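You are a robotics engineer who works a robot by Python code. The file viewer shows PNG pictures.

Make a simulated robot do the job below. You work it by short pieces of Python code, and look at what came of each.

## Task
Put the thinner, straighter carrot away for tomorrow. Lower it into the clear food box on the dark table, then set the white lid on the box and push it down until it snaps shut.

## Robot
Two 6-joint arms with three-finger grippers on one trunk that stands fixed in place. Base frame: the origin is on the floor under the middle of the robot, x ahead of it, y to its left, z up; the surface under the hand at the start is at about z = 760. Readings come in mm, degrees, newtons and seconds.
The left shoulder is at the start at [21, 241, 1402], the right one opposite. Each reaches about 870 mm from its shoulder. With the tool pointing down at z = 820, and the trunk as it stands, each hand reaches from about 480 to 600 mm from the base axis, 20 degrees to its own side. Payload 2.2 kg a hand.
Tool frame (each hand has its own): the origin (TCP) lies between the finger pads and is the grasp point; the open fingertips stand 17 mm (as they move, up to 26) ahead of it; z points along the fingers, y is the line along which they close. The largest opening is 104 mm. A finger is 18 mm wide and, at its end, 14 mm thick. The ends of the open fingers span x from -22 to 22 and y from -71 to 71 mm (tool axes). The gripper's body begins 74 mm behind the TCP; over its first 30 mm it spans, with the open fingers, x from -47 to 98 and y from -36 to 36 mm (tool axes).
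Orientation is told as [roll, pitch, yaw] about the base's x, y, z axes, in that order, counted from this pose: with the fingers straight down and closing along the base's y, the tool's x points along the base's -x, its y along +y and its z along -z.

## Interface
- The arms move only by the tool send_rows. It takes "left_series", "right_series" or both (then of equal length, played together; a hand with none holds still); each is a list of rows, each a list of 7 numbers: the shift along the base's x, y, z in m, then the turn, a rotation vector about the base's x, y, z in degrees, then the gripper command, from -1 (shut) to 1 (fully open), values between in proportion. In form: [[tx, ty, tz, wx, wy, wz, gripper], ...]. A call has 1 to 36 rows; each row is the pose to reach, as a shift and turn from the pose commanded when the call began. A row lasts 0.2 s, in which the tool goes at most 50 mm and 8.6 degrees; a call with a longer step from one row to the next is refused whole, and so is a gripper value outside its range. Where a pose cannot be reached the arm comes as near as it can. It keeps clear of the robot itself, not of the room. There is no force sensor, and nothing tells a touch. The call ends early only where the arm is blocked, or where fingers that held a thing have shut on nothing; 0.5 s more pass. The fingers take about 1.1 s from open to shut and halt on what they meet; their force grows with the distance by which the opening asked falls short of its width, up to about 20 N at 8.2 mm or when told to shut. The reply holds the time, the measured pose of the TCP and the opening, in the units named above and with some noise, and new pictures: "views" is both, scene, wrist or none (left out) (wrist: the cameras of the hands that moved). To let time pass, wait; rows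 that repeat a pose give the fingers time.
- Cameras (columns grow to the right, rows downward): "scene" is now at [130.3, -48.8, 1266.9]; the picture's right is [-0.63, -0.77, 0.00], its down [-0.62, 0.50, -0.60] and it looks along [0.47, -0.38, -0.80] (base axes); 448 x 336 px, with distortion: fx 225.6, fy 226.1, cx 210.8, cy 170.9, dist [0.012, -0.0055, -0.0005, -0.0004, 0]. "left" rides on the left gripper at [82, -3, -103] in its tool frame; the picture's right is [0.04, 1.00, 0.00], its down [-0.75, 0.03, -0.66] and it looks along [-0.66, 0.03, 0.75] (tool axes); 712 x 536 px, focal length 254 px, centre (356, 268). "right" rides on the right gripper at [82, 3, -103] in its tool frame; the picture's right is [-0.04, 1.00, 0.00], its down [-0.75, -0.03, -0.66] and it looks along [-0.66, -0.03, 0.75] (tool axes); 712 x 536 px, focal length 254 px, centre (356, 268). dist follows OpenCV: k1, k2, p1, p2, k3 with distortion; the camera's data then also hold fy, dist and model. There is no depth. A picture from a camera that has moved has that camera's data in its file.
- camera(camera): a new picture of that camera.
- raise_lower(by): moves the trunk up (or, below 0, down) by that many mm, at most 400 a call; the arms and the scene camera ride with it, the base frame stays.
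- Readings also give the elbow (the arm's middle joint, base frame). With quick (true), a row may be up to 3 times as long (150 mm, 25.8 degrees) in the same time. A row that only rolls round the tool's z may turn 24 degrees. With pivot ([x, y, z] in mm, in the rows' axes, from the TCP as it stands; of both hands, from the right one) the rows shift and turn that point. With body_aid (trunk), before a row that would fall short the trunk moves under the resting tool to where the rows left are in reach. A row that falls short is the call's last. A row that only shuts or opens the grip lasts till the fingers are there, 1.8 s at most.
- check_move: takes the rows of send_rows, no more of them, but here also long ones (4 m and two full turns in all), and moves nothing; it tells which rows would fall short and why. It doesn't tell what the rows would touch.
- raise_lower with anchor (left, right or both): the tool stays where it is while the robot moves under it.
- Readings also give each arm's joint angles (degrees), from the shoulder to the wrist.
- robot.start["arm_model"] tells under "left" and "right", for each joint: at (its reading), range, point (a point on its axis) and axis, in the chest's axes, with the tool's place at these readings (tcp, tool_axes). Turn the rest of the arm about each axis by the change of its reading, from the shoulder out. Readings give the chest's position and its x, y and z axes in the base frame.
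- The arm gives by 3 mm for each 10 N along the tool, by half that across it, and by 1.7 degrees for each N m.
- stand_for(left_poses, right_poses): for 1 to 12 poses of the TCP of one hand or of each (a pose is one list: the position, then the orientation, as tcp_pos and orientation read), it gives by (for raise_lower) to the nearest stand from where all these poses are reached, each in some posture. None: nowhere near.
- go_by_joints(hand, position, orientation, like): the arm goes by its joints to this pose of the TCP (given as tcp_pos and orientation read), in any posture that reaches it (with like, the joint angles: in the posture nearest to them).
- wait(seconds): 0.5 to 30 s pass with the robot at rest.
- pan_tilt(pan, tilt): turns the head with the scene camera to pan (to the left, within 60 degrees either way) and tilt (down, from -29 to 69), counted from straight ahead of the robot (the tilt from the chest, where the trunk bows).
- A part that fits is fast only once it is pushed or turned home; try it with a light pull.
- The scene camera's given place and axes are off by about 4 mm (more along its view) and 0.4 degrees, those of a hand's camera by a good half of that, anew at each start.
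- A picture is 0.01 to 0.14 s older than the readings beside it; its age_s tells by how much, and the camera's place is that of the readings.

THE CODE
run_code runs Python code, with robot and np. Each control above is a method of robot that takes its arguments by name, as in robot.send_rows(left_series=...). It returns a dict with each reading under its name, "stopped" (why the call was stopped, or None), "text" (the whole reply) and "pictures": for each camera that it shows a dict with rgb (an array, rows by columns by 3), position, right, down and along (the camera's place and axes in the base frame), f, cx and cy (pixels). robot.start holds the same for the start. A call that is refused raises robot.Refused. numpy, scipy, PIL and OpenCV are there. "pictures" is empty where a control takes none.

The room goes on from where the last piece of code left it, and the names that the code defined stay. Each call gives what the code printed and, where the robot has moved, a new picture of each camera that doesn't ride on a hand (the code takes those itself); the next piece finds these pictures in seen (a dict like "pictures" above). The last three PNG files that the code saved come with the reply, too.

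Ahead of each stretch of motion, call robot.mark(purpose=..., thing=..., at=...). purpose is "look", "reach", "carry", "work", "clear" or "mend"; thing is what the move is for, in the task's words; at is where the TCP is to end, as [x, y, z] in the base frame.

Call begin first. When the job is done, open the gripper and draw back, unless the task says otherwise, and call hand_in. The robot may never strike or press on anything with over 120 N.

Request:
begin()

```text
The code runs in /workdir/runs/start0.
t: 0.0
left_tcp_pos: [502.5, 241.8, 999.1]
left_orientation: [0.0, 0.0, 0.0]
left_grip_width: 104.0
left_joint angles: [26.4, 0.0, 0.0, 88.5, 0.0, -114.6, 0.0]
left_elbow: [198.1, 243.2, 1107.6]
right_tcp_pos: [410.6, -443.6, 1063.9]
right_orientation: [0.0, 0.0, 0.0]
right_grip_width: 103.9
right_joint angles: [14.7, 42.8, 0.0, 103.8, 46.2, -114.3, 10.2]
right_elbow: [114.8, -476.4, 1164.4]
trunk travel left (down, up): [-594.0, 147.0]
chest position: [1.9, -0.2, 1402.4]
chest axes: [[1.0, 0.0, -0.0053], [0.0, 1.0, 0.0001], [0.0053, -0.0001, 1.0]]
head pan, tilt: [-39.3, 52.9]
at 0 s; pictures: scene
```

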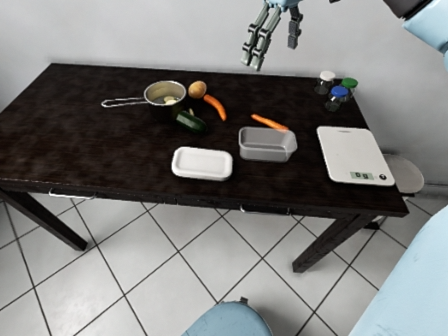

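```python
from PIL import Image
import cv2
print(robot.start.keys())
print(robot.start['arm_model'])
P={}
for c in ['scene','left','right']:
    r=robot.camera(camera=c)
    p=r['pictures'][c]; P[c]=p
    print(c,{k:v for k,v in p.items() if k!='rgb'})
    im=Image.fromarray(p['rgb'])
    if c=='scene': im=im.resize((448*3,336*3),Image.LANCZOS)
    im.save(c+'.png')
```

```text
dict_keys(['stopped', 'text', 't', 'left_tcp_pos', 'left_orientation', 'left_grip_width', 'left_joint angles', 'left_elbow', 'right_tcp_pos', 'right_orientation', 'right_grip_width', 'right_joint angles', 'right_elbow', 'trunk travel left (down, up)', 'chest position', 'chest axes', 'head pan, tilt', 'pictures', 'arm_model'])
{'left': {'at': [26.38, 0.0, 0.0, 88.46, 0.0, -114.56, 0.0], 'range': [[-66.0, 170.0], [-23.0, 147.0], [0.0, 0.0], [2.0, 144.0], [-164.0, 164.0], [-115.0, 115.0], [-172.0, 172.0]], 'point': [[19.5, 170.4, 0.2], [19.5, 241.3, 0.2], [65.3, 241.3, -92.0], [199.4, 241.3, -293.6], [304.1, 241.3, -278.6], [499.6, 241.4, -188.0], [499.9, 241.3, -243.0]], 'axis': [[0.0, -1.0, 0.0001], [0.8957, 0.0, 0.4447], [0.0, 0.0, 0.0], [0.0, -1.0, 0.0], [-0.9073, 0.0, -0.4205], [0.0, -1.0, 0.0001], [-0.0053, 0.0001, 1.0]], 'slides': [False, False, False, False, False, False, False], 'tcp': [500.7, 241.3, -400.2], 'tool_axes': [[-1.0, -0.0001, -0.0053], [-0.0001, 1.0, -0.0001], [0.0053, -0.0001, -1.0]]}, 'right': {'at': [14.71, 42.8, 0.0, 103.81, 46.17, -114.34, 10.18], 'range': [[-66.0, 170.0], [-23.0, 147.0], [0.0, 0.0], [2.0, 144.0], [-164.0, 164.0], [-115.0, 115.0], [-172.0, 172.0]], 'point': [[19.5, -170.1, 0.3], [19.5, -241.0, 0.3], [38.7, -311.0, -72.8], [112.9, -474.2, -235.5], [216.2, -477.9, -212.4], [408.9, -442.9, -122.8], [409.2, -443.0, -177.8]], 'axis': [[0.0, -1.0, 0.0001], [-0.9671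, 0.0, -0.2542], [0.0, 0.0, 0.0], [-0.1727, -0.7337, 0.6572], [0.8947, 0.1622, 0.4162], [0.1776, -0.9841, 0.0018], [0.0048, -0.001, -1.0]], 'slides': [False, False, False, False, False, False, False], 'tcp': [409.9, -443.1, -334.9], 'tool_axes': [[-1.0, -0.0008, -0.0048], [-0.0008, 1.0, -0.001], [0.0048, -0.001, -1.0]]}}
scene {'position': array([ 130.3,  -48.8, 1266.9]), 'right': array([-6.332e-01, -7.740e-01,  1.000e-04]), 'down': array([-0.6173,  0.5049, -0.6034]), 'along': array([ 0.4669, -0.3822, -0.7975]), 'f': 225.6, 'cx': 210.8, 'cy': 170.9, 'fy': 226.1, 'dist': array([ 0.012 , -0.0055, -0.0005, -0.0004,  0.    ]), 'model': 'radial', 'age_s': 0.09}
left {'position': array([ 419.3,  237.2, 1102.9]), 'right': array([-4.020e-02,  9.992e-01, -7.000e-04]), 'down': array([0.7533, 0.0307, 0.6569]), 'along': array([ 0.6564,  0.0259, -0.754 ]), 'f': 254.3, 'cx': 356.0, 'cy': 268.0, 'age_s': 0.087}
right {'position': array([ 328.5, -440.7, 1169.3]), 'right': array([3.810e-02, 9.992e-01, 6.000e-04]), 'down': array([ 0.7541, -0.0292,  0.6561]), 'along': array([ 0.6557, -0.0246, -0.7546]), 'f': 254.3, 'cx': 356.0, 'cy': 268.0, 'age_s': 0.097}
at 0 s; pictures: scene.png, left.png, right.png
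```

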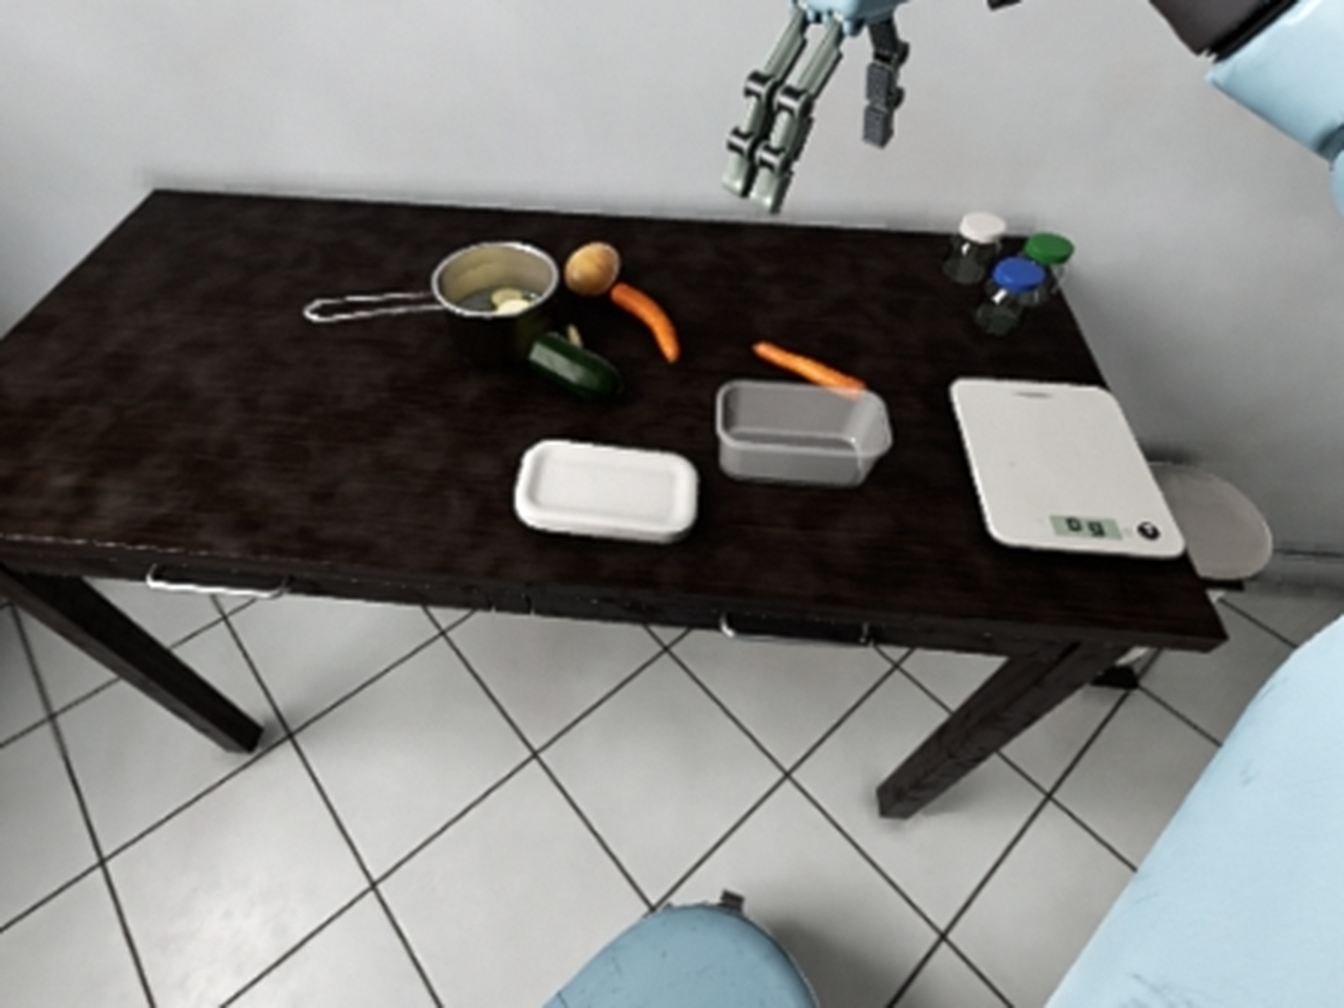

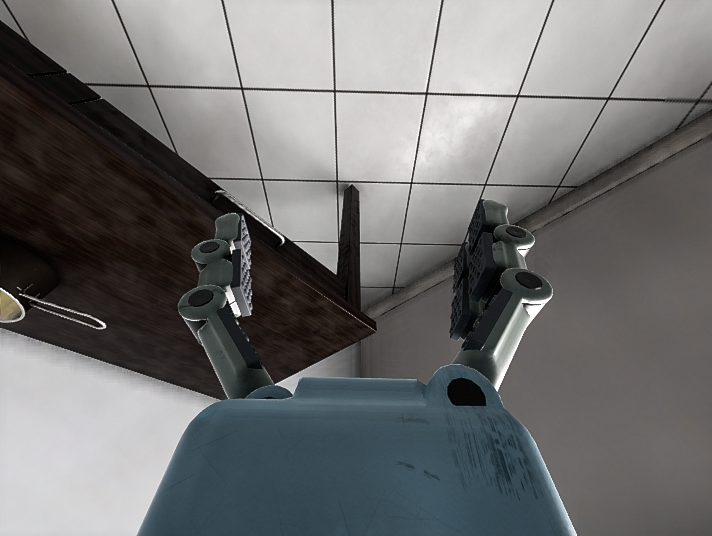

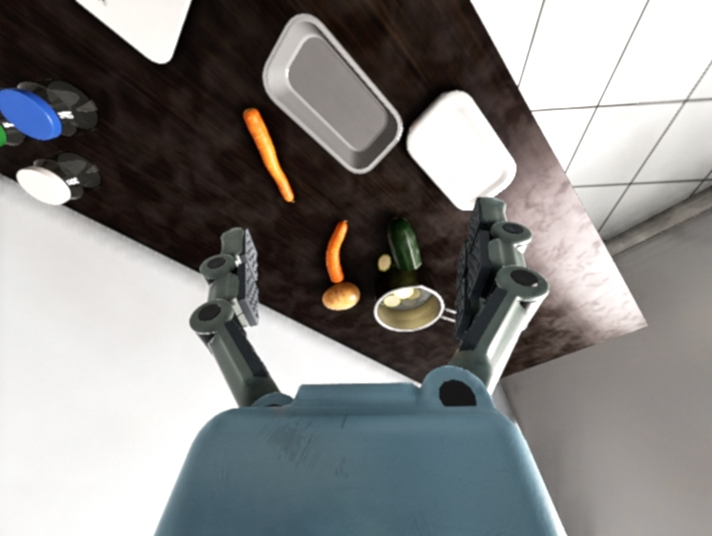

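```python
from scipy.spatial.transform import Rotation as Rot
from scipy.optimize import least_squares
def ray(p,u,v):
    if 'dist' in p:
        K=np.array([[p['f'],0,p['cx']],[0,p['fy'],p['cy']],[0,0,1]])
        x,y=cv2.undistortPoints(np.array([[[u,v]]],float),K,np.array(p['dist']))[0,0]
    else:
        x,y=(u-p['cx'])/p['f'],(v-p['cy'])/p['f']
    d=p['along']+x*p['right']+y*p['down']
    return d/np.linalg.norm(d)
def onz(p,u,v,z):
    d=ray(p,u,v); return p['position']+d*(z-p['position'][2])/d[2]
def proj(p,X):
    X=np.atleast_2d(X)-p['position']
    c=np.stack([X@p['right'],X@p['down'],X@p['along']],1)
    if 'dist' in p:
        K=np.array([[p['f'],0,p['cx']],[0,p['fy'],p['cy']],[0,0,1]])
        return cv2.projectPoints(c,np.zeros(3),np.zeros(3),K,np.array(p['dist']))[0][:,0]
    return np.stack([p['cx']+p['f']*c[:,0]/c[:,2],p['cy']+p['f']*c[:,1]/c[:,2]],1)
def tri(*obs):
    A=np.zeros((3,3));b=np.zeros(3)
    for p,u,v in obs:
        d=ray(p,u,v);M=np.eye(3)-np.outer(d,d);A+=M;b+=M@p['position']
    X=np.linalg.solve(A,b)
    return X,[np.linalg.norm(np.cross(X-p['position'],ray(p,u,v))) for p,u,v in obs]
def avg(c,n=8):
    ps=[robot.camera(camera=c)['pictures'][c] for _ in range(n)]
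    p=dict(ps[0]); p['rgb']=np.mean([q['rgb'] for q in ps],0).astype(np.uint8)
    for k in ['position','right','down','along']: p[k]=np.mean([q[k] for q in ps],0)
    return p
def zoom(p,box,s,name,pts=None,gamma=1.0,grid=True,lines=None):
    u0,v0,u1,v1=box
    a=p['rgb'][v0:v1,u0:u1]
    a=(255*(a/255.)**gamma).astype(np.uint8)
    a=cv2.resize(a,None,fx=s,fy=s,interpolation=cv2.INTER_CUBIC)
    T=lambda u,v:(int(round((u-u0+.5)*s-.5)),int(round((v-v0+.5)*s-.5)))
    if grid:
        st=10 if s>=6 else 20 if s>=3 else 50
        for u in range(-(-u0//st)*st,u1,st):
            x=T(u,0)[0]; cv2.line(a,(x,0),(x,8),(0,255,255),1); cv2.putText(a,str(u),(x-12,20),0,.4,(0,255,255),1)
            for v in range(-(-v0//st)*st,v1,st): cv2.circle(a,T(u,v),1,(0,255,255),-1)
        for v in range(-(-v0//st)*st,v1,st):
            y=T(0,v)[1]; cv2.putText(a,str(v),(0,y+4),0,.4,(0,255,255),1)
    if pts is not None:
        for u,v in pts: cv2.circle(a,T(u,v),1,(255,0,0),-1)
    if lines is not None:
        cols=[(255,0,0),(0,255,0),(0,128,255),(255,255,0),(255,0,255)]
        for i,L in enumerate(lines):
            cv2.polylines(a,[np.array([T(u,v) for u,v in L],np.int32)],True,cols[i%5],1)
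    Image.fromarray(a).save(name)
S0=avg('scene');R0=avg('right')
zoom(S0,(160,80,310,195),8,'a.png',gamma=.8)
zoom(R0,(220,0,530,300),4,'b.png',gamma=1)
```

```text
at 0 s; pictures: a.png, b.png
```

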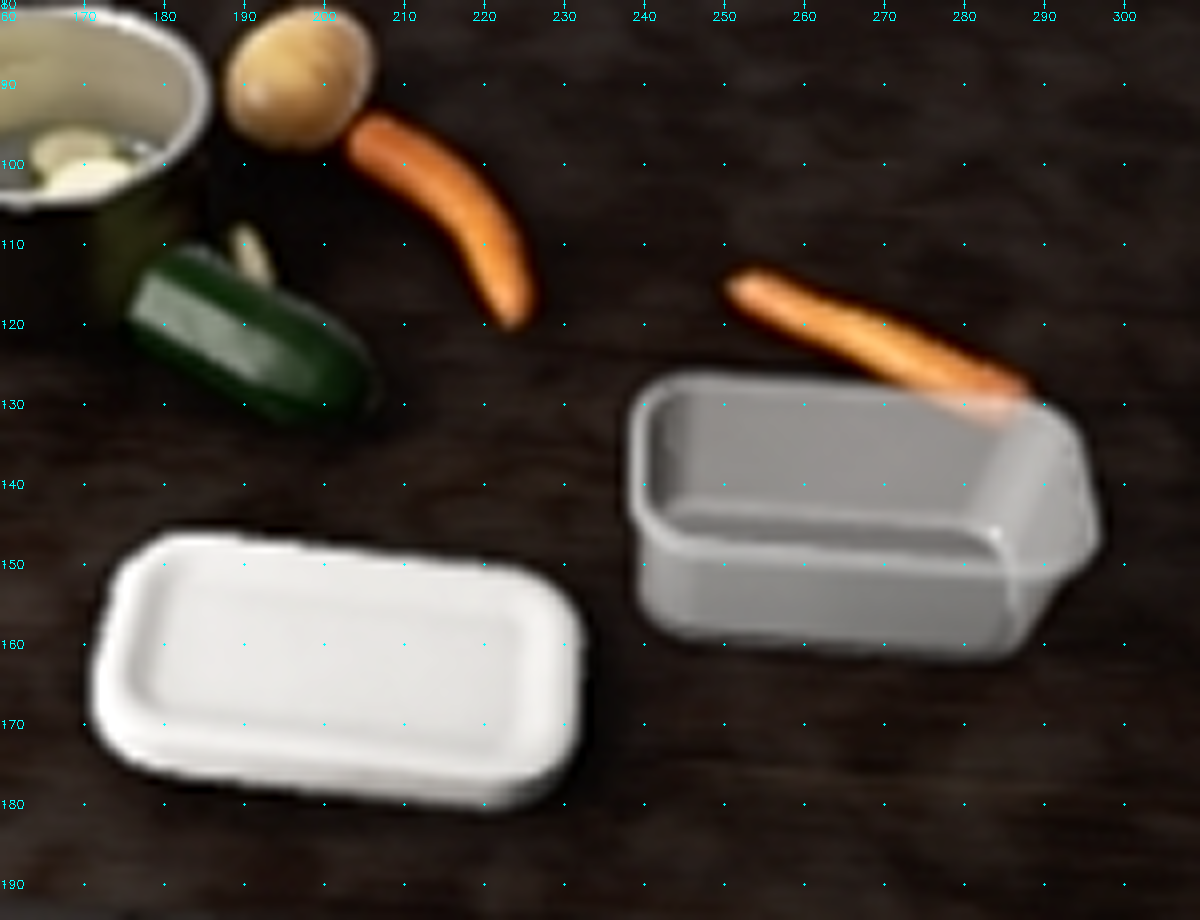

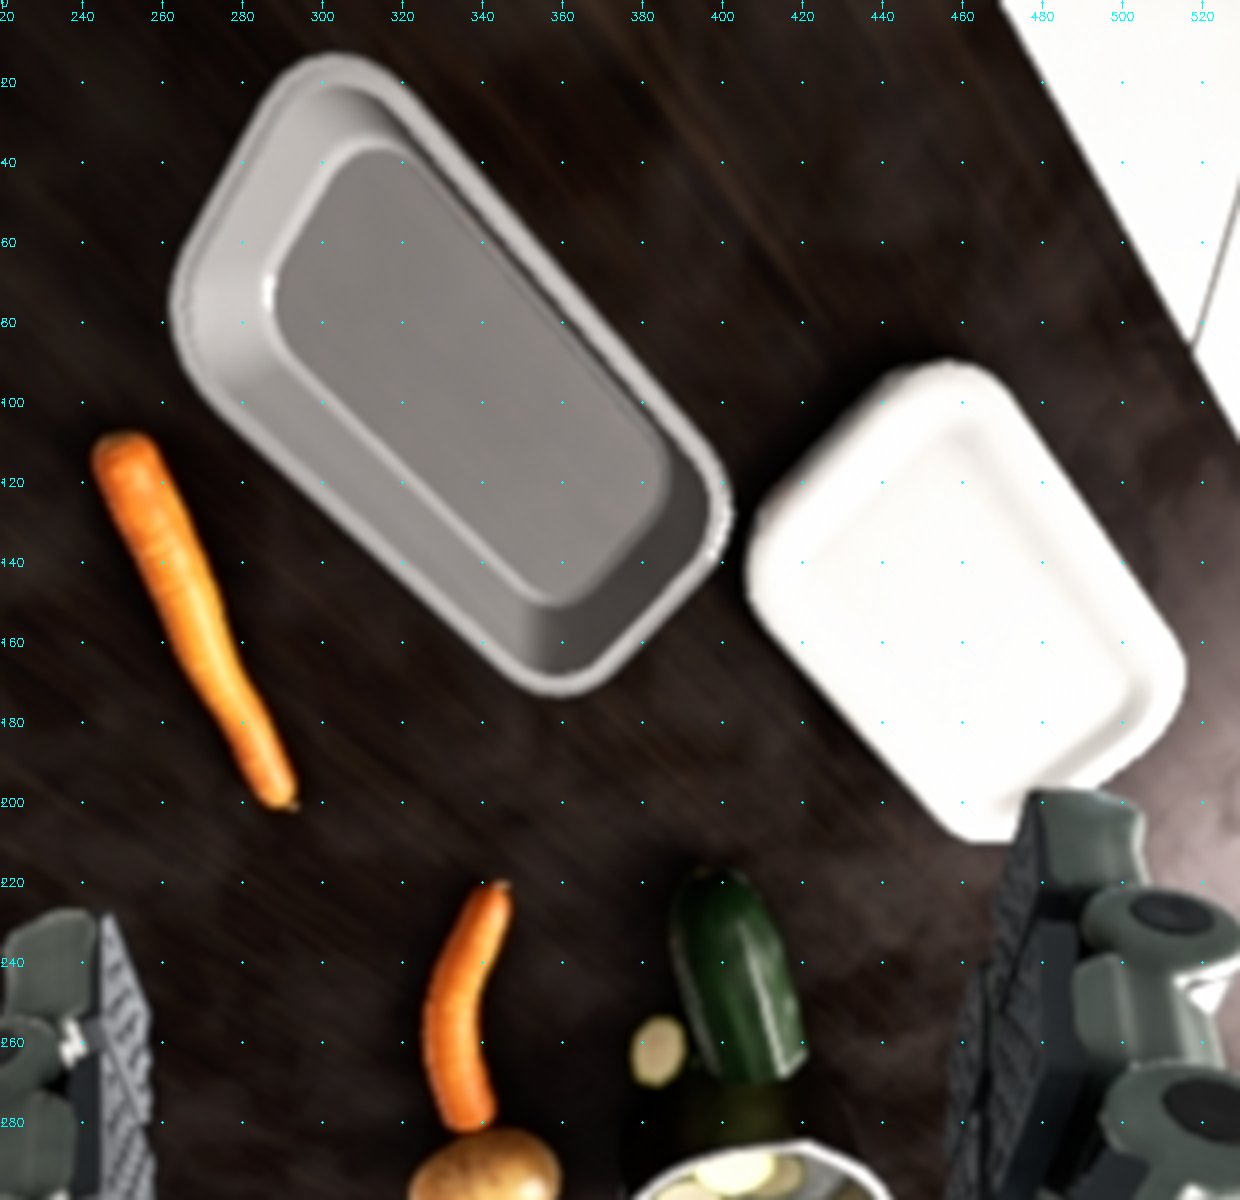

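```python
np.set_printoptions(precision=1,suppress=True)
print('tip',tri((S0,250.5,115),(R0,290,201)))
print('butt',tri((S0,286.5,130),(R0,250,111)))
print('c2 tip',tri((S0,223.5,120),(R0,344,220)))
print('c2 butt',tri((S0,205,96),(R0,337,281)))
print('slice',tri((S0,191,111.5),(R0,384,262)))
def rrect(cx,cy,th,L,W,r,z,n=10):
    pts=[]
    for k,(sx,sy) in enumerate([(1,1),(-1,1),(-1,-1),(1,-1)]):
        for a in np.linspace(k*90,k*90+90,n):
            pts.append([sx*(L/2-r)+r*np.cos(np.radians(a)),sy*(W/2-r)+r*np.sin(np.radians(a))])
    pts=np.array(pts);c,s=np.cos(np.radians(th)),np.sin(np.radians(th))
    return np.stack([cx+c*pts[:,0]-s*pts[:,1],cy+s*pts[:,0]+c*pts[:,1],np.full(len(pts),z)],1)
def contour(p,seed,thr,s=4,chan='min'):
    a=p['rgb'].astype(np.float32)
    g=a.min(2) if chan=='min' else a[...,0]
    g=cv2.resize(g,None,fx=s,fy=s,interpolation=cv2.INTER_CUBIC)
    m=(g>thr).astype(np.uint8)
    n,l=cv2.connectedComponents(m)
    mm=(l==l[int(seed[1]*s),int(seed[0]*s)]).astype(np.uint8)
    c=max(cv2.findContours(mm,cv2.RETR_EXTERNAL,cv2.CHAIN_APPROX_NONE)[0],key=len)[:,0]
    return (c+.5)/s-.5
def sdist(poly,pts):
    h=cv2.convexHull(poly.astype(np.float32),returnPoints=False)[:,0]
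    H=poly[h];E=np.roll(H,-1,0)-H;N=np.stack([E[:,1],-E[:,0]],1);N/=np.linalg.norm(N,axis=1,keepdims=True)+1e-12
    if ((H.mean(0)-H[0])@N[0])>0:N=-N
    return (np.einsum('ijk,jk->ij',pts[:,None]-H[None],N)).max(1)
cbS=contour(S0,(260,140),90)[::3];cbR=contour(R0,(330,90),100)[::5]
cbS=cbS[~((cbS[:,0]>268)&(cbS[:,0]<290)&(cbS[:,1]<133))]
def boxm(x):
    cx,cy,th,L,W,r,zt,Lb,Wb,zb=x
    return np.vstack([rrect(cx,cy,th,L,W,r,zt),rrect(cx,cy,th,L,W,r,zt-3),rrect(cx,cy,th,Lb,Wb,r-6,zb)])
def f(x):
    x=list(x[:8])+[x[4]-(x[3]-x[7]),760]
    M=boxm(x);return np.concatenate([sdist(proj(S0,M),cbS),sdist(proj(R0,M),cbR)])
c=onz(R0,332,95,815)
sb=least_squares(f,[c[0],c[1],50,160,90,20,815,140],loss='soft_l1');print('box',sb.x,np.std(sb.fun))
clS=contour(S0,(200,162),120)[::3];clR=contour(R0,(460,150),150)[::5]
clR=clR[~((clR[:,0]>470)&(clR[:,1]>190))]
def lidm(x):
    cx,cy,th,L,W,r,zt,zb=x
    return np.vstack([rrect(cx,cy,th,L,W,r,zt),rrect(cx,cy,th,L,W,r,zb)])
def g(x):
    M=lidm(x);return np.concatenate([sdist(proj(S0,M),clS),sdist(proj(R0,M),clR)])
c=onz(R0,460,150,770)
sl=least_squares(g,[c[0],c[1],50,160,90,20,775,760],loss='soft_l1');print('lid',sl.x,np.std(sl.fun))
x=sb.x;MB=boxm(list(x[:8])+[x[4]-(x[3]-x[7]),760]);ML=lidm(sl.x)
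Ls=[MB[:40],MB[80:],ML[:40],ML[40:]]
zoom(S0,(160,80,310,195),8,'a.png',gamma=.8,lines=[proj(S0,l) for l in Ls])
zoom(R0,(220,0,530,300),4,'b.png',lines=[proj(R0,l) for l in Ls])
```

```text
tip (array([ 535.8, -566.2,  745.3]), [np.float64(2.8190721197944706), np.float64(2.819072119794558)])
butt (array([ 393.5, -586. ,  764.4]), [np.float64(4.756160491003823), np.float64(4.756160491003736)])
c2 tip (array([ 575.9, -472.1,  747.4]), [np.float64(1.5707270763002015), np.float64(1.5707270763001253)])
c2 butt (array([ 716.3, -498. ,  760.7]), [np.float64(2.87319304328497), np.float64(2.873193043284723)])
slice (array([ 661.7, -396. ,  770.2]), [np.float64(0.28988381726860646), np.float64(0.28988381726869705)])
box [ 382.8 -466.7   45.2  169.3   94.2   27.   807.3  139.6] 0.8807493948799446
lid [ 461.2 -285.    45.2  171.2  100.1   27.3  775.8  766.7] 0.6422097145171213
at 0 s; pictures: a.png, b.png
```

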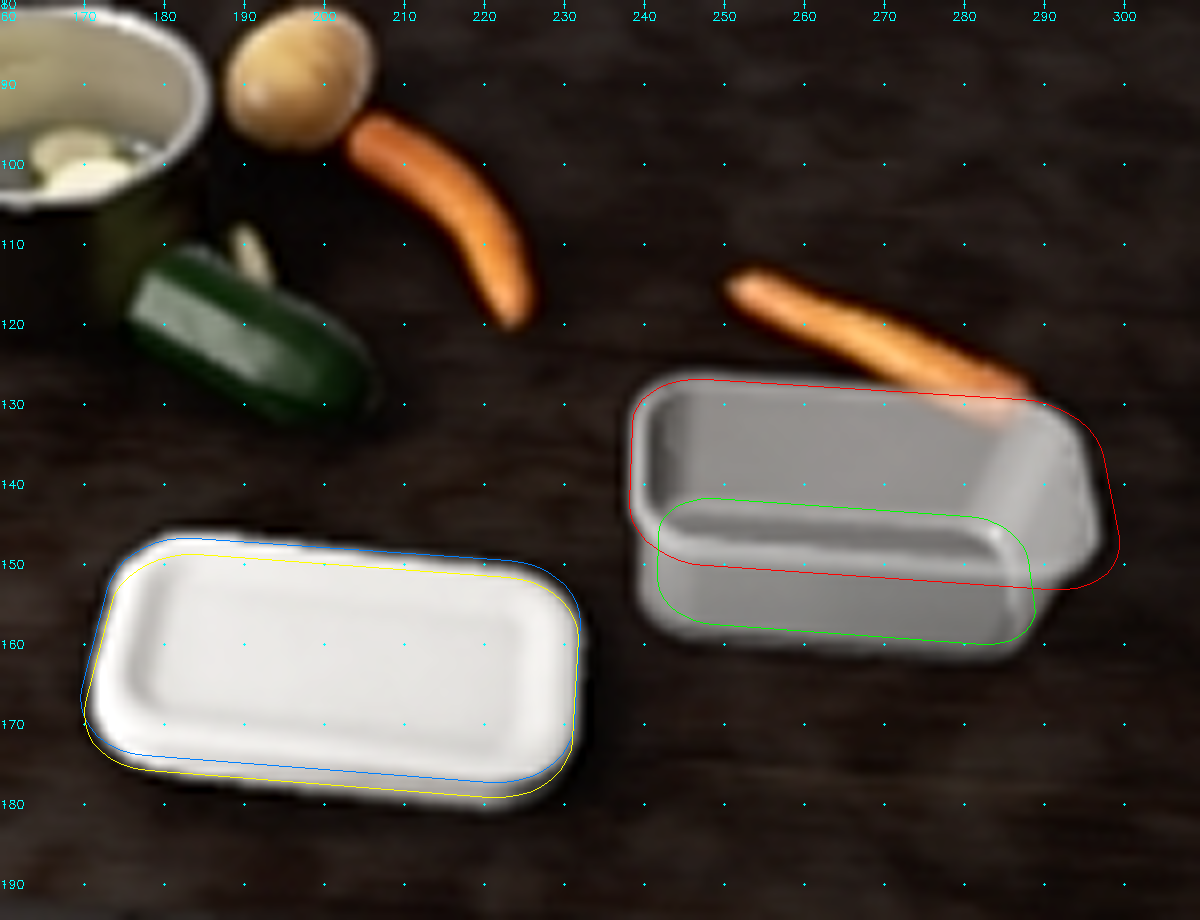

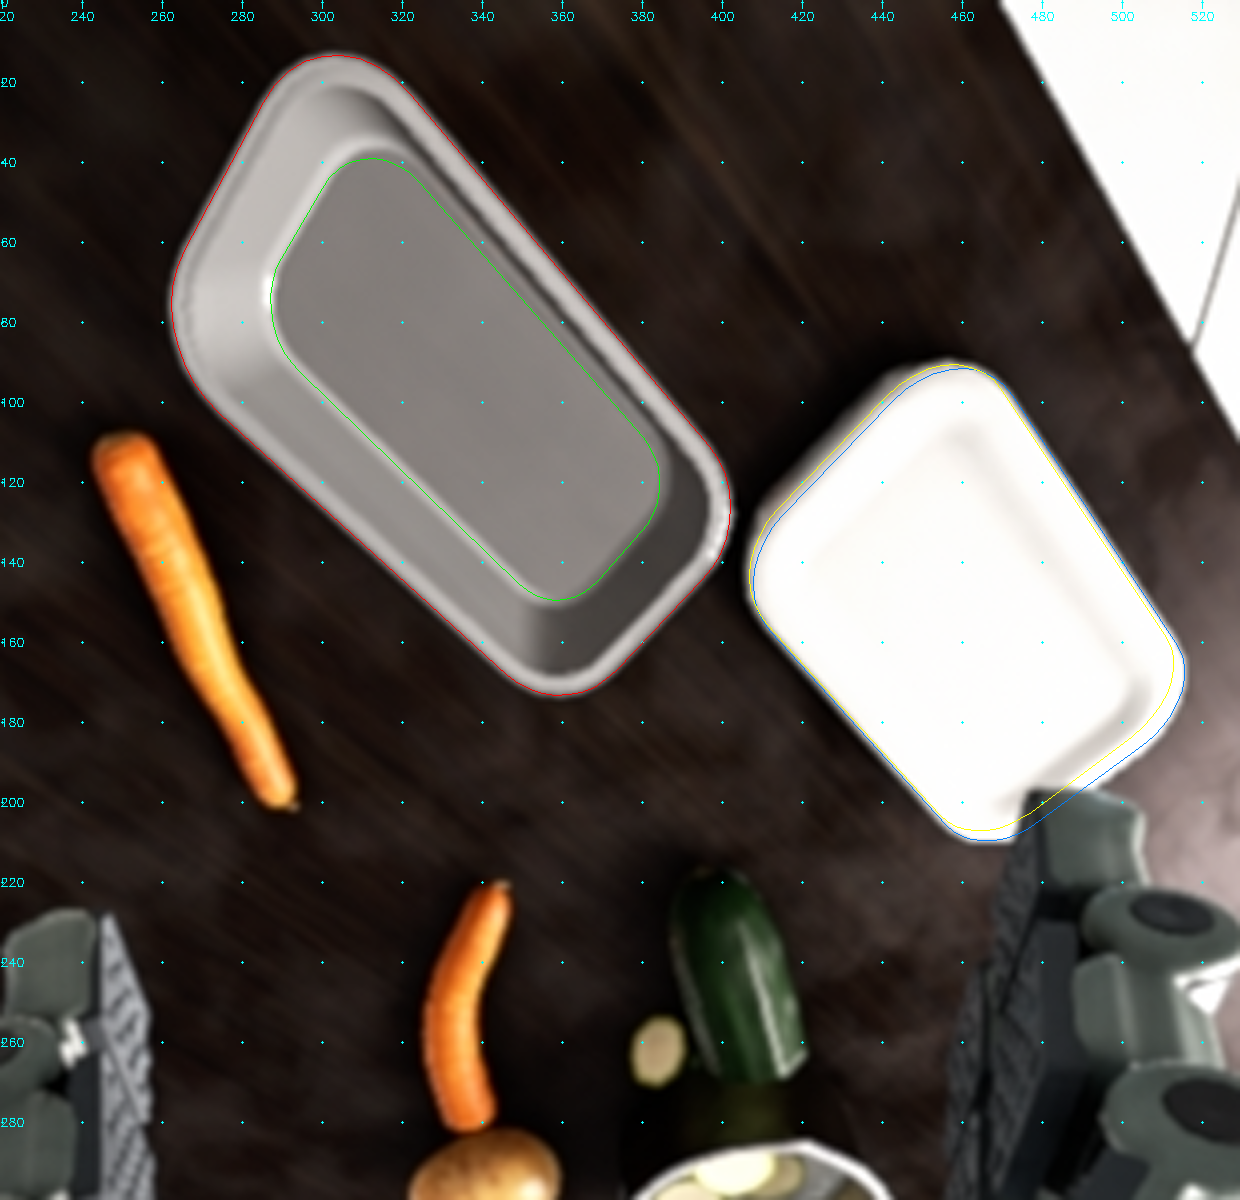

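```python
def pert(p,d):
    q=dict(p);R=Rot.from_rotvec(np.radians(d[3:6])).as_matrix()
    q['position']=p['position']+d[:3]
    for k in ['right','down','along']:q[k]=R@p[k]
    return q
rimS=np.array([[250,149.6],[260,150.3],[270,151.0],[280,151.7],[240,146.5]])
def F(x):
    zT=x[0];b=x[1:10];l=x[10:17];S=pert(S0,x[17:23]);R=pert(R0,x[23:29])
    M=boxm(list(b)+[zT]);Ml=np.vstack([rrect(*l[:6],zT),rrect(*l[:6],l[6]-3),rrect(*l[:3],l[3]-4,l[4]-4,l[5]-2,l[6])])
    r=[sdist(proj(S,M),cbS)-x[29],sdist(proj(R,M),cbR)-x[30],sdist(proj(S,Ml),clS)-x[29],sdist(proj(R,Ml),clR)-x[30],3*(sdist(proj(S,M[:80]),rimS)-x[29])]
    r=[np.concatenate(r)*0.5,x[17:20]/4,x[20:23]/.4,x[23:26]/2.3,x[26:29]/.25,x[29:31]/.4]
    return np.concatenate(r)
x0=np.array([760,382,-467,45,165,90,25,815,145,70,461,-285,45,168,96,27,776]+[0]*14,float)
s=least_squares(F,x0,loss='soft_l1');x=s.x
np.set_printoptions(precision=2,suppress=True)
print(x[0],x[1:10],x[10:17],x[17:23],x[23:29],x[29:],np.std(s.fun)*2,sep='\n')
S=pert(S0,x[17:23]);R=pert(R0,x[23:29])
MB=boxm(list(x[1:10])+[x[0]]);ML=lidm(list(x[10:17])+[x[0]])
Ls=[MB[:40],MB[80:],ML[:40],ML[40:]]
zoom(S0,(160,80,310,195),8,'a.png',gamma=.8,lines=[proj(S,l) for l in Ls])
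zoom(R0,(220,0,530,300),4,'b.png',lines=[proj(R,l) for l in Ls])
print('tip',tri((S,250.5,115),(R,290,201)))
print('butt',tri((S,286.5,130),(R,250,111)))
print('c2 tip',tri((S,223.5,120),(R,344,220)))
print('c2 butt',tri((S,205,96),(R,337,281)))
```

```text
782.7894333231809
[ 378.83 -464.58   45.28  156.44   86.89   24.84  833.29  132.94   61.59]
[ 455.48 -291.87   45.19  164.26   95.11   27.09  797.  ]
[-1.33 -1.84  9.41 -0.71 -0.06 -0.26]
[ 0.43  0.57 -1.43 -0.06  0.03  0.03]
[0.08 0.07]
0.42391105328429624
tip (array([ 516.61, -554.58,  782.68]), [np.float64(2.122487139183335), np.float64(2.1224871391831606)])
butt (array([ 385.13, -575.63,  796.69]), [np.float64(0.6489533602890535), np.float64(0.6489533602890144)])
c2 tip (array([ 558.4 , -469.13,  778.12]), [np.float64(2.5333952122841135), np.float64(2.5333952122843173)])
c2 butt (array([ 689.7 , -492.76,  792.19]), [np.float64(0.6705140322302423), np.float64(0.6705140322304343)])
at 0 s; pictures: a.png, b.png
```

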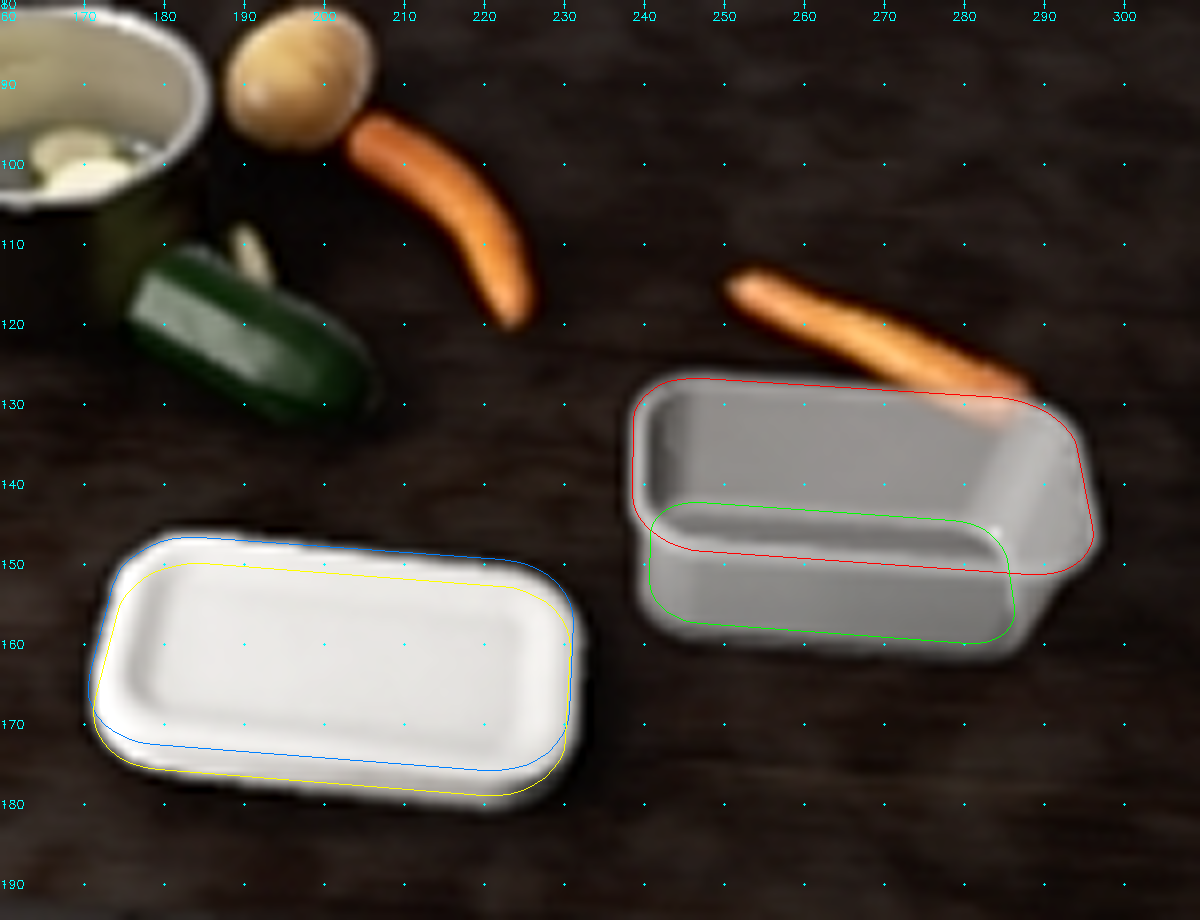

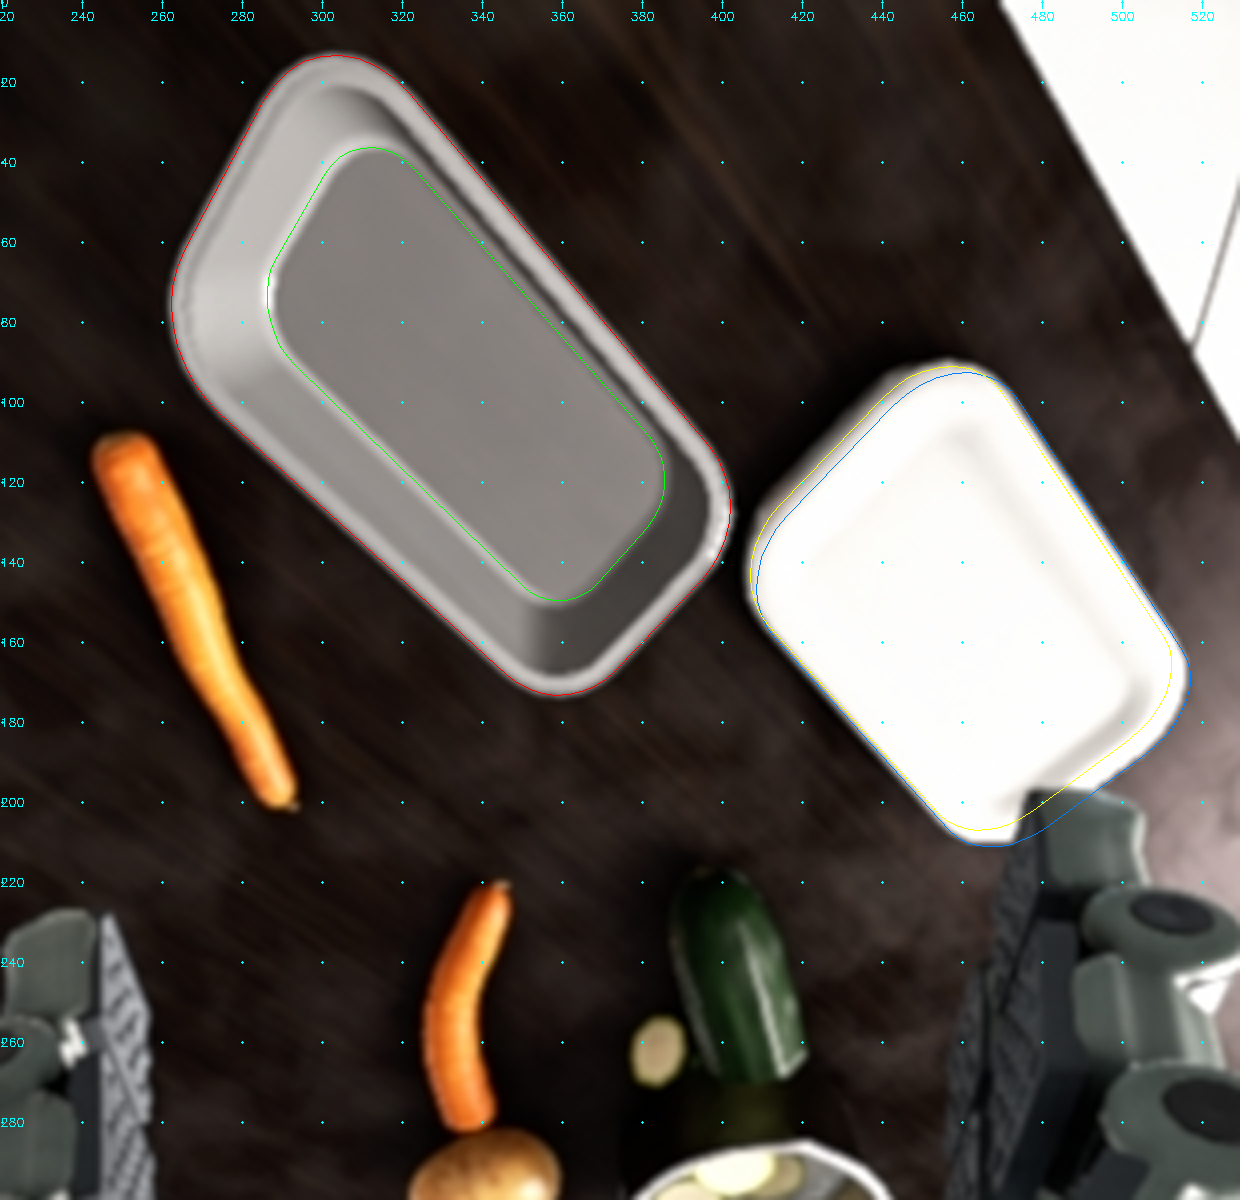

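```python
poses=[[452,-574,775,0,0,9],[452,-574,880,0,0,9],[381,-466,880,0,0,45],[381,-466,780,0,0,45],[461,-286,772,0,0,45],[461,-286,880,0,0,45]]
r=robot.stand_for(right_poses=poses);print(r['text'])
for p_ in poses:
    print(p_,robot.stand_for(right_poses=[p_])['text'])
am=robot.start['arm_model']['right']
def fk(q):
    R=np.eye(3);t=np.zeros(3);pts=[]
    for i in range(7):
        a=np.array(am['axis'][i]);pt=np.array(am['point'][i])
        pts.append(R@pt+t)
        if np.linalg.norm(a)<.5: continue
        Ri=Rot.from_rotvec(a/np.linalg.norm(a)*np.radians(q[i]-am['at'][i])).as_matrix()
        t=t+R@(pt-Ri@pt);R=R@Ri
    return R@np.array(am['tcp'])+t,R@np.array(am['tool_axes']).T,pts
T0=np.diag([-1.,1,-1])
def Rtool(o): return Rot.from_euler('xyz',o,degrees=True).as_matrix()@T0
def ik(pos,o,chestz):
    idx=[0,1,3,4,5,6];lo=[am['range'][i][0] for i in idx];hi=[am['range'][i][1] for i in idx]
    C=np.array(robot.start['chest axes']).T
    def f(x):
        q=np.zeros(7);q[idx]=x;p,R,_=fk(q)
        return np.concatenate([C@p+np.array([1.9,-.2,chestz])-pos,300*Rot.from_matrix(C@R@Rtool(o).T).as_rotvec()])
    s=least_squares(f,np.array(am['at'])[idx],bounds=(lo,hi));return s.x,np.linalg.norm(s.fun)
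np.set_printoptions(precision=1,suppress=True)
for by in [-60,-100,-140]:
    print(by)
    for p_ in poses+[[381,-466,930,0,0,45]]: print('  ',p_,*ik(np.array(p_[:3]),p_[3:],1402.4+by))
zoom(S0,(160,80,310,195),8,'a.png',gamma=1,pts=np.vstack([cbS,clS]))
```

```text
by: -100.0
[452, -574, 775, 0, 0, 9] by: -300.0
[452, -574, 880, 0, 0, 9] by: -300.0
[381, -466, 880, 0, 0, 45] by: 0.0
[381, -466, 780, 0, 0, 45] by: -100.0
[461, -286, 772, 0, 0, 45] by: -200.0
[461, -286, 880, 0, 0, 45] by: -100.0
-60
   [452, -574, 775, 0, 0, 9] [ 32.2  32.2  33.1  28.4 -71.7 -37. ] 2.878336575063558e-13
   [452, -574, 880, 0, 0, 9] [ 24.   39.6  61.3  35.7 -90.8 -26.9] 2.8867966544525775e-13
   [381, -466, 880, 0, 0, 45] [  2.7  40.2  94.6  40.5 -96.  -42. ] 3.112549906122178e-13
   [381, -466, 780, 0, 0, 45] [  4.2  31.   78.4  31.1 -84.  -51. ] 5.861834123268866e-12
   [461, -286, 772, 0, 0, 45] [ 16.4   5.5  72.3   5.3 -88.5 -46.7] 4.914355009194667e-13
   [461, -286, 880, 0, 0, 45] [  17.2    6.9   90.6    7.  -107.5  -44.9] 2.9445063472391536e-13
   [381, -466, 930, 0, 0, 45] [   3.6   45.5  100.5   46.4 -100.7  -37.4] 2.551097818541244e-13
-100
   [452, -574, 775, 0, 0, 9] [ 27.   35.   47.3  31.3 -80.5 -32.2] 1.425986567771611e-13
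   [452, -574, 880, 0, 0, 9] [ 23.8  42.4  67.2  38.4 -96.1 -24.2] 1.143568901779967e-11
   [381, -466, 880, 0, 0, 45] [  3.3  44.4  99.5  45.2 -99.8 -38.3] 2.351001557860535e-13
   [381, -466, 780, 0, 0, 45] [  3.1  34.4  85.7  34.4 -89.3 -47.4] 2.092877713917711e-13
   [461, -286, 772, 0, 0, 45] [ 16.    6.   80.1   5.8 -95.8 -46. ] 3.7591369661400414e-13
   [461, -286, 880, 0, 0, 45] [  19.     7.5   95.4    7.8 -114.1  -44.2] 3.074222253368627e-13
   [381, -466, 930, 0, 0, 45] [   5.1   49.8  104.3   51.6 -103.9  -33.8] 2.712265003879594e-13
-140
   [452, -574, 775, 0, 0, 9] [ 24.7  37.8  56.7  34.  -87.1 -28.7] 1.829809299265372e-13
   [452, -574, 880, 0, 0, 9] [  24.6   45.    71.9   41.  -101.   -22. ] 2.3135821627873094e-13
   [381, -466, 880, 0, 0, 45] [   4.7   48.7  103.5   50.3 -103.1  -34.7] 3.5419507075248973e-13
   [381, -466, 780, 0, 0, 45] [  2.7  38.2  91.9  38.3 -93.9 -43.8] 1.3963976289858204e-13
   [461, -286, 772, 0, 0, 45] [  16.4    6.6   86.6    6.5 -102.8  -45.4] 2.377037124615252e-13
   [461, -286, 880, 0, 0, 45] [  19.8    8.9   98.6   10.  -115.   -43.3] 24.31849330393892
   [381, -466, 930, 0, 0, 45] [   7.4   53.9  107.3   56.9 -107.   -30.5] 2.9403380423890935e-13
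at 0 s; pictures: scene, a.png
```

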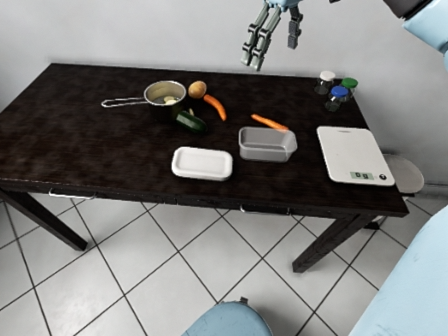

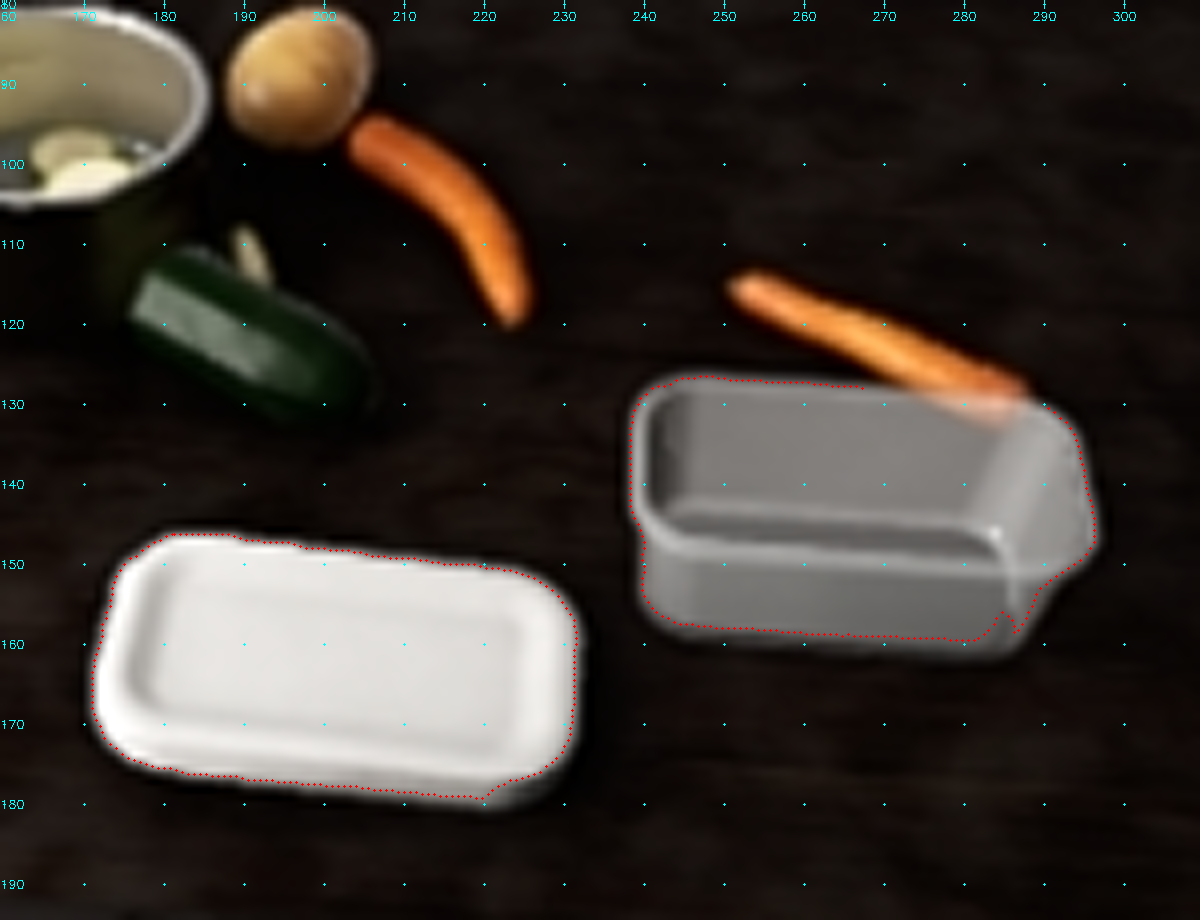

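```python
robot.mark(purpose='reach',thing='the thinner, straighter carrot',at=[450,-573,778])
r=robot.raise_lower(by=-90);print(r['text'])
S1=avg('scene');R1=avg('right')
Image.fromarray(R1['rgb']).save('a.png')
```

```text
t: 1.7
left_tcp_pos: [500.5, 240.7, 909.9]
left_orientation: [0.0, 0.0, 0.0]
left_grip_width: 104.0
left_joint angles: [26.7, 0.0, 0.0, 89.3, 0.0, -114.9, 0.0]
left_elbow: [201.2, 242.0, 1017.8]
right_tcp_pos: [411.1, -443.2, 975.7]
right_orientation: [-0.1, 0.0, 0.0]
right_grip_width: 103.9
right_joint angles: [14.8, 43.5, 0.0, 104.5, 47.0, -114.0, 10.8]
right_elbow: [115.7, -476.3, 1077.2]
trunk travel left (down, up): [-504.0, 237.0]
chest position: [4.7, 0.2, 1313.2]
chest axes: [[0.9998, 0.0, -0.0186], [0.0, 1.0, 0.0], [0.0186, 0.0, 0.9998]]
head pan, tilt: [-39.3, 52.9]
at 2 s; pictures: scene, a.png
```

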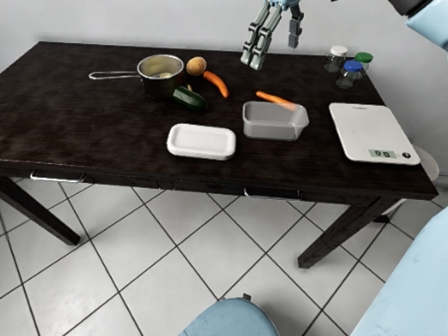

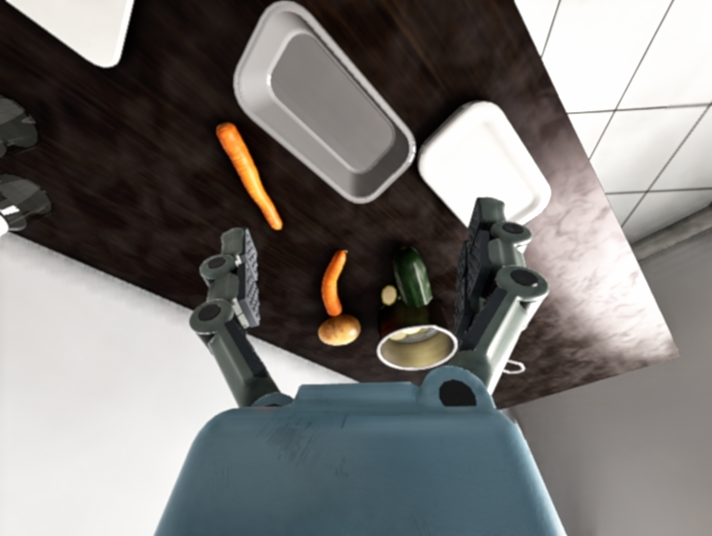

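```python
def edgefit(p,poly,rng=3.0,step=2.0,chan=None,sign=-1):
    # sub-pixel edge points along the normals of a convex outline
    h=cv2.convexHull(poly.astype(np.float32))[:,0].astype(float)
    from scipy.ndimage import map_coordinates
    g=p['rgb'].astype(float); g=g.mean(2) if chan is None else g[...,chan]
    g=(g/255)**2.2
    H=np.vstack([h,h[:1]]);d=np.r_[0,np.cumsum(np.linalg.norm(np.diff(H,axis=0),axis=1))]
    at=lambda t:np.array([np.interp(t%d[-1],d,H[:,0]),np.interp(t%d[-1],d,H[:,1])])
    out=[];ts=np.arange(-rng,rng+.01,.1)
    for t in np.arange(0,d[-1],step):
        c=at(t);e=at(t+1)-at(t-1);n=np.array([e[1],-e[0]]);n/=np.linalg.norm(n)
        if n@(c-h.mean(0))<0:n=-n
        Q=c+ts[:,None]*n
        if Q[:,0].min()<1 or Q[:,1].min()<1 or Q[:,0].max()>g.shape[1]-2 or Q[:,1].max()>g.shape[0]-2: continue
        v=lambda o:map_coordinates(g,[(Q+o*n)[:,1],(Q+o*n)[:,0]],order=1)
        dv=sign*(v(.6)-v(-.6));i=dv.argmax()
        if 0<i<len(ts)-1:
            w=np.clip(dv-.7*dv[i],0,None)*(abs(ts-ts[i])<1.2);out.append(c+n*(w@ts)/w.sum())
    return np.array(out)
def carrot(p,seed,z):
    a=p['rgb'].astype(np.float32);g=a[...,0]-a[...,2];s=4
    g=cv2.resize(g,None,fx=s,fy=s,interpolation=cv2.INTER_CUBIC)
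    n,l=cv2.connectedComponents((g>80).astype(np.uint8));mm=(l==l[int(seed[1]*s),int(seed[0]*s)]).astype(np.uint8)
    c=(max(cv2.findContours(mm,cv2.RETR_EXTERNAL,cv2.CHAIN_APPROX_NONE)[0],key=len)[:,0]+.5)/s-.5
    X=np.array([onz(p,u,v,z) for u,v in c])[:,:2]
    m=cv2.moments(X.astype(np.float32));cen=np.array([m['m10'],m['m01']])/m['m00']
    th=.5*np.arctan2(2*m['mu11'],m['mu20']-m['mu02']);ax=np.array([np.cos(th),np.sin(th)]);nr=np.array([-ax[1],ax[0]])
    a=(X-cen)@ax;b=(X-cen)@nr
    prof=[(t,b[abs(a-t)<2].min(),b[abs(a-t)<2].max()) for t in np.arange(-50,80,15) if (abs(a-t)<2).any()]
    return cen,np.degrees(th),a.min(),a.max(),np.array(prof)
for z in [760,770,780,790]:
    print(z,carrot(R0,(265,148),z)[:4],'\n   ',carrot(R1,(245,168),z)[:4])
print(carrot(R1,(245,168),770)[4])
rim=rrect(381,-466,45.2,163,90.5,26,820)
e0=edgefit(R0,proj(R0,rim),4);e1=edgefit(R1,proj(R1,rim),4)
s=least_squares(lambda x:np.r_[sdist(proj(R0,rrect(*x)),e0),sdist(proj(R1,rrect(*x)),e1)],[381,-466,45.2,163,90.5,26,820],loss='soft_l1',f_scale=.3)
print(s.x,np.std(s.fun))
zoom(R1,(200,0,560,260),4,'a.png',pts=e1)
```

```text
760 (array([ 453.2, -577.7]), np.float64(11.834737802759902), np.float64(-66.70964576414106), np.float64(75.49017902165117)) 
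    (array([ 453.9, -580.1]), np.float64(12.016214995696663), np.float64(-66.75191889873658), np.float64(75.86610207320473))
770 (array([ 450.2, -574.4]), np.float64(11.834735656417747), np.float64(-65.07979614716965), np.float64(73.64580864926619)) 
    (array([ 450. , -575.8]), np.float64(12.016215994334225), np.float64(-64.67241689865423), np.float64(73.50267497577693))
780 (array([ 447.1, -571.1]), np.float64(11.834734974923613), np.float64(-63.449954771159504), np.float64(71.8014300250568)) 
    (array([ 446.1, -571.5]), np.float64(12.01621564014751), np.float64(-62.59292035770268), np.float64(71.13924255025316))
790 (array([ 444.1, -567.7]), np.float64(11.83473571800429), np.float64(-61.82010249610545), np.float64(69.95706229007759)) 
    (array([ 442.2, -567.1]), np.float64(12.016214605794238), np.float64(-60.51342201629936), np.float64(68.77581198372272))
[[-50.  -12.8  13.5]
 [-35.  -12.5  13.7]
 [-20.  -12.6  13.1]
 [ -5.  -13.5  11.9]
 [ 10.  -13.8   9.5]
 [ 25.  -12.2  10.8]
 [ 40.   -9.3  11.3]
 [ 55.   -9.2  11.1]
 [ 70.   -7.7   8.3]]
[ 379.4 -465.9   45.1  158.5   87.7   24.9  827.4] 0.26055105094721387
at 2 s; pictures: a.png
```

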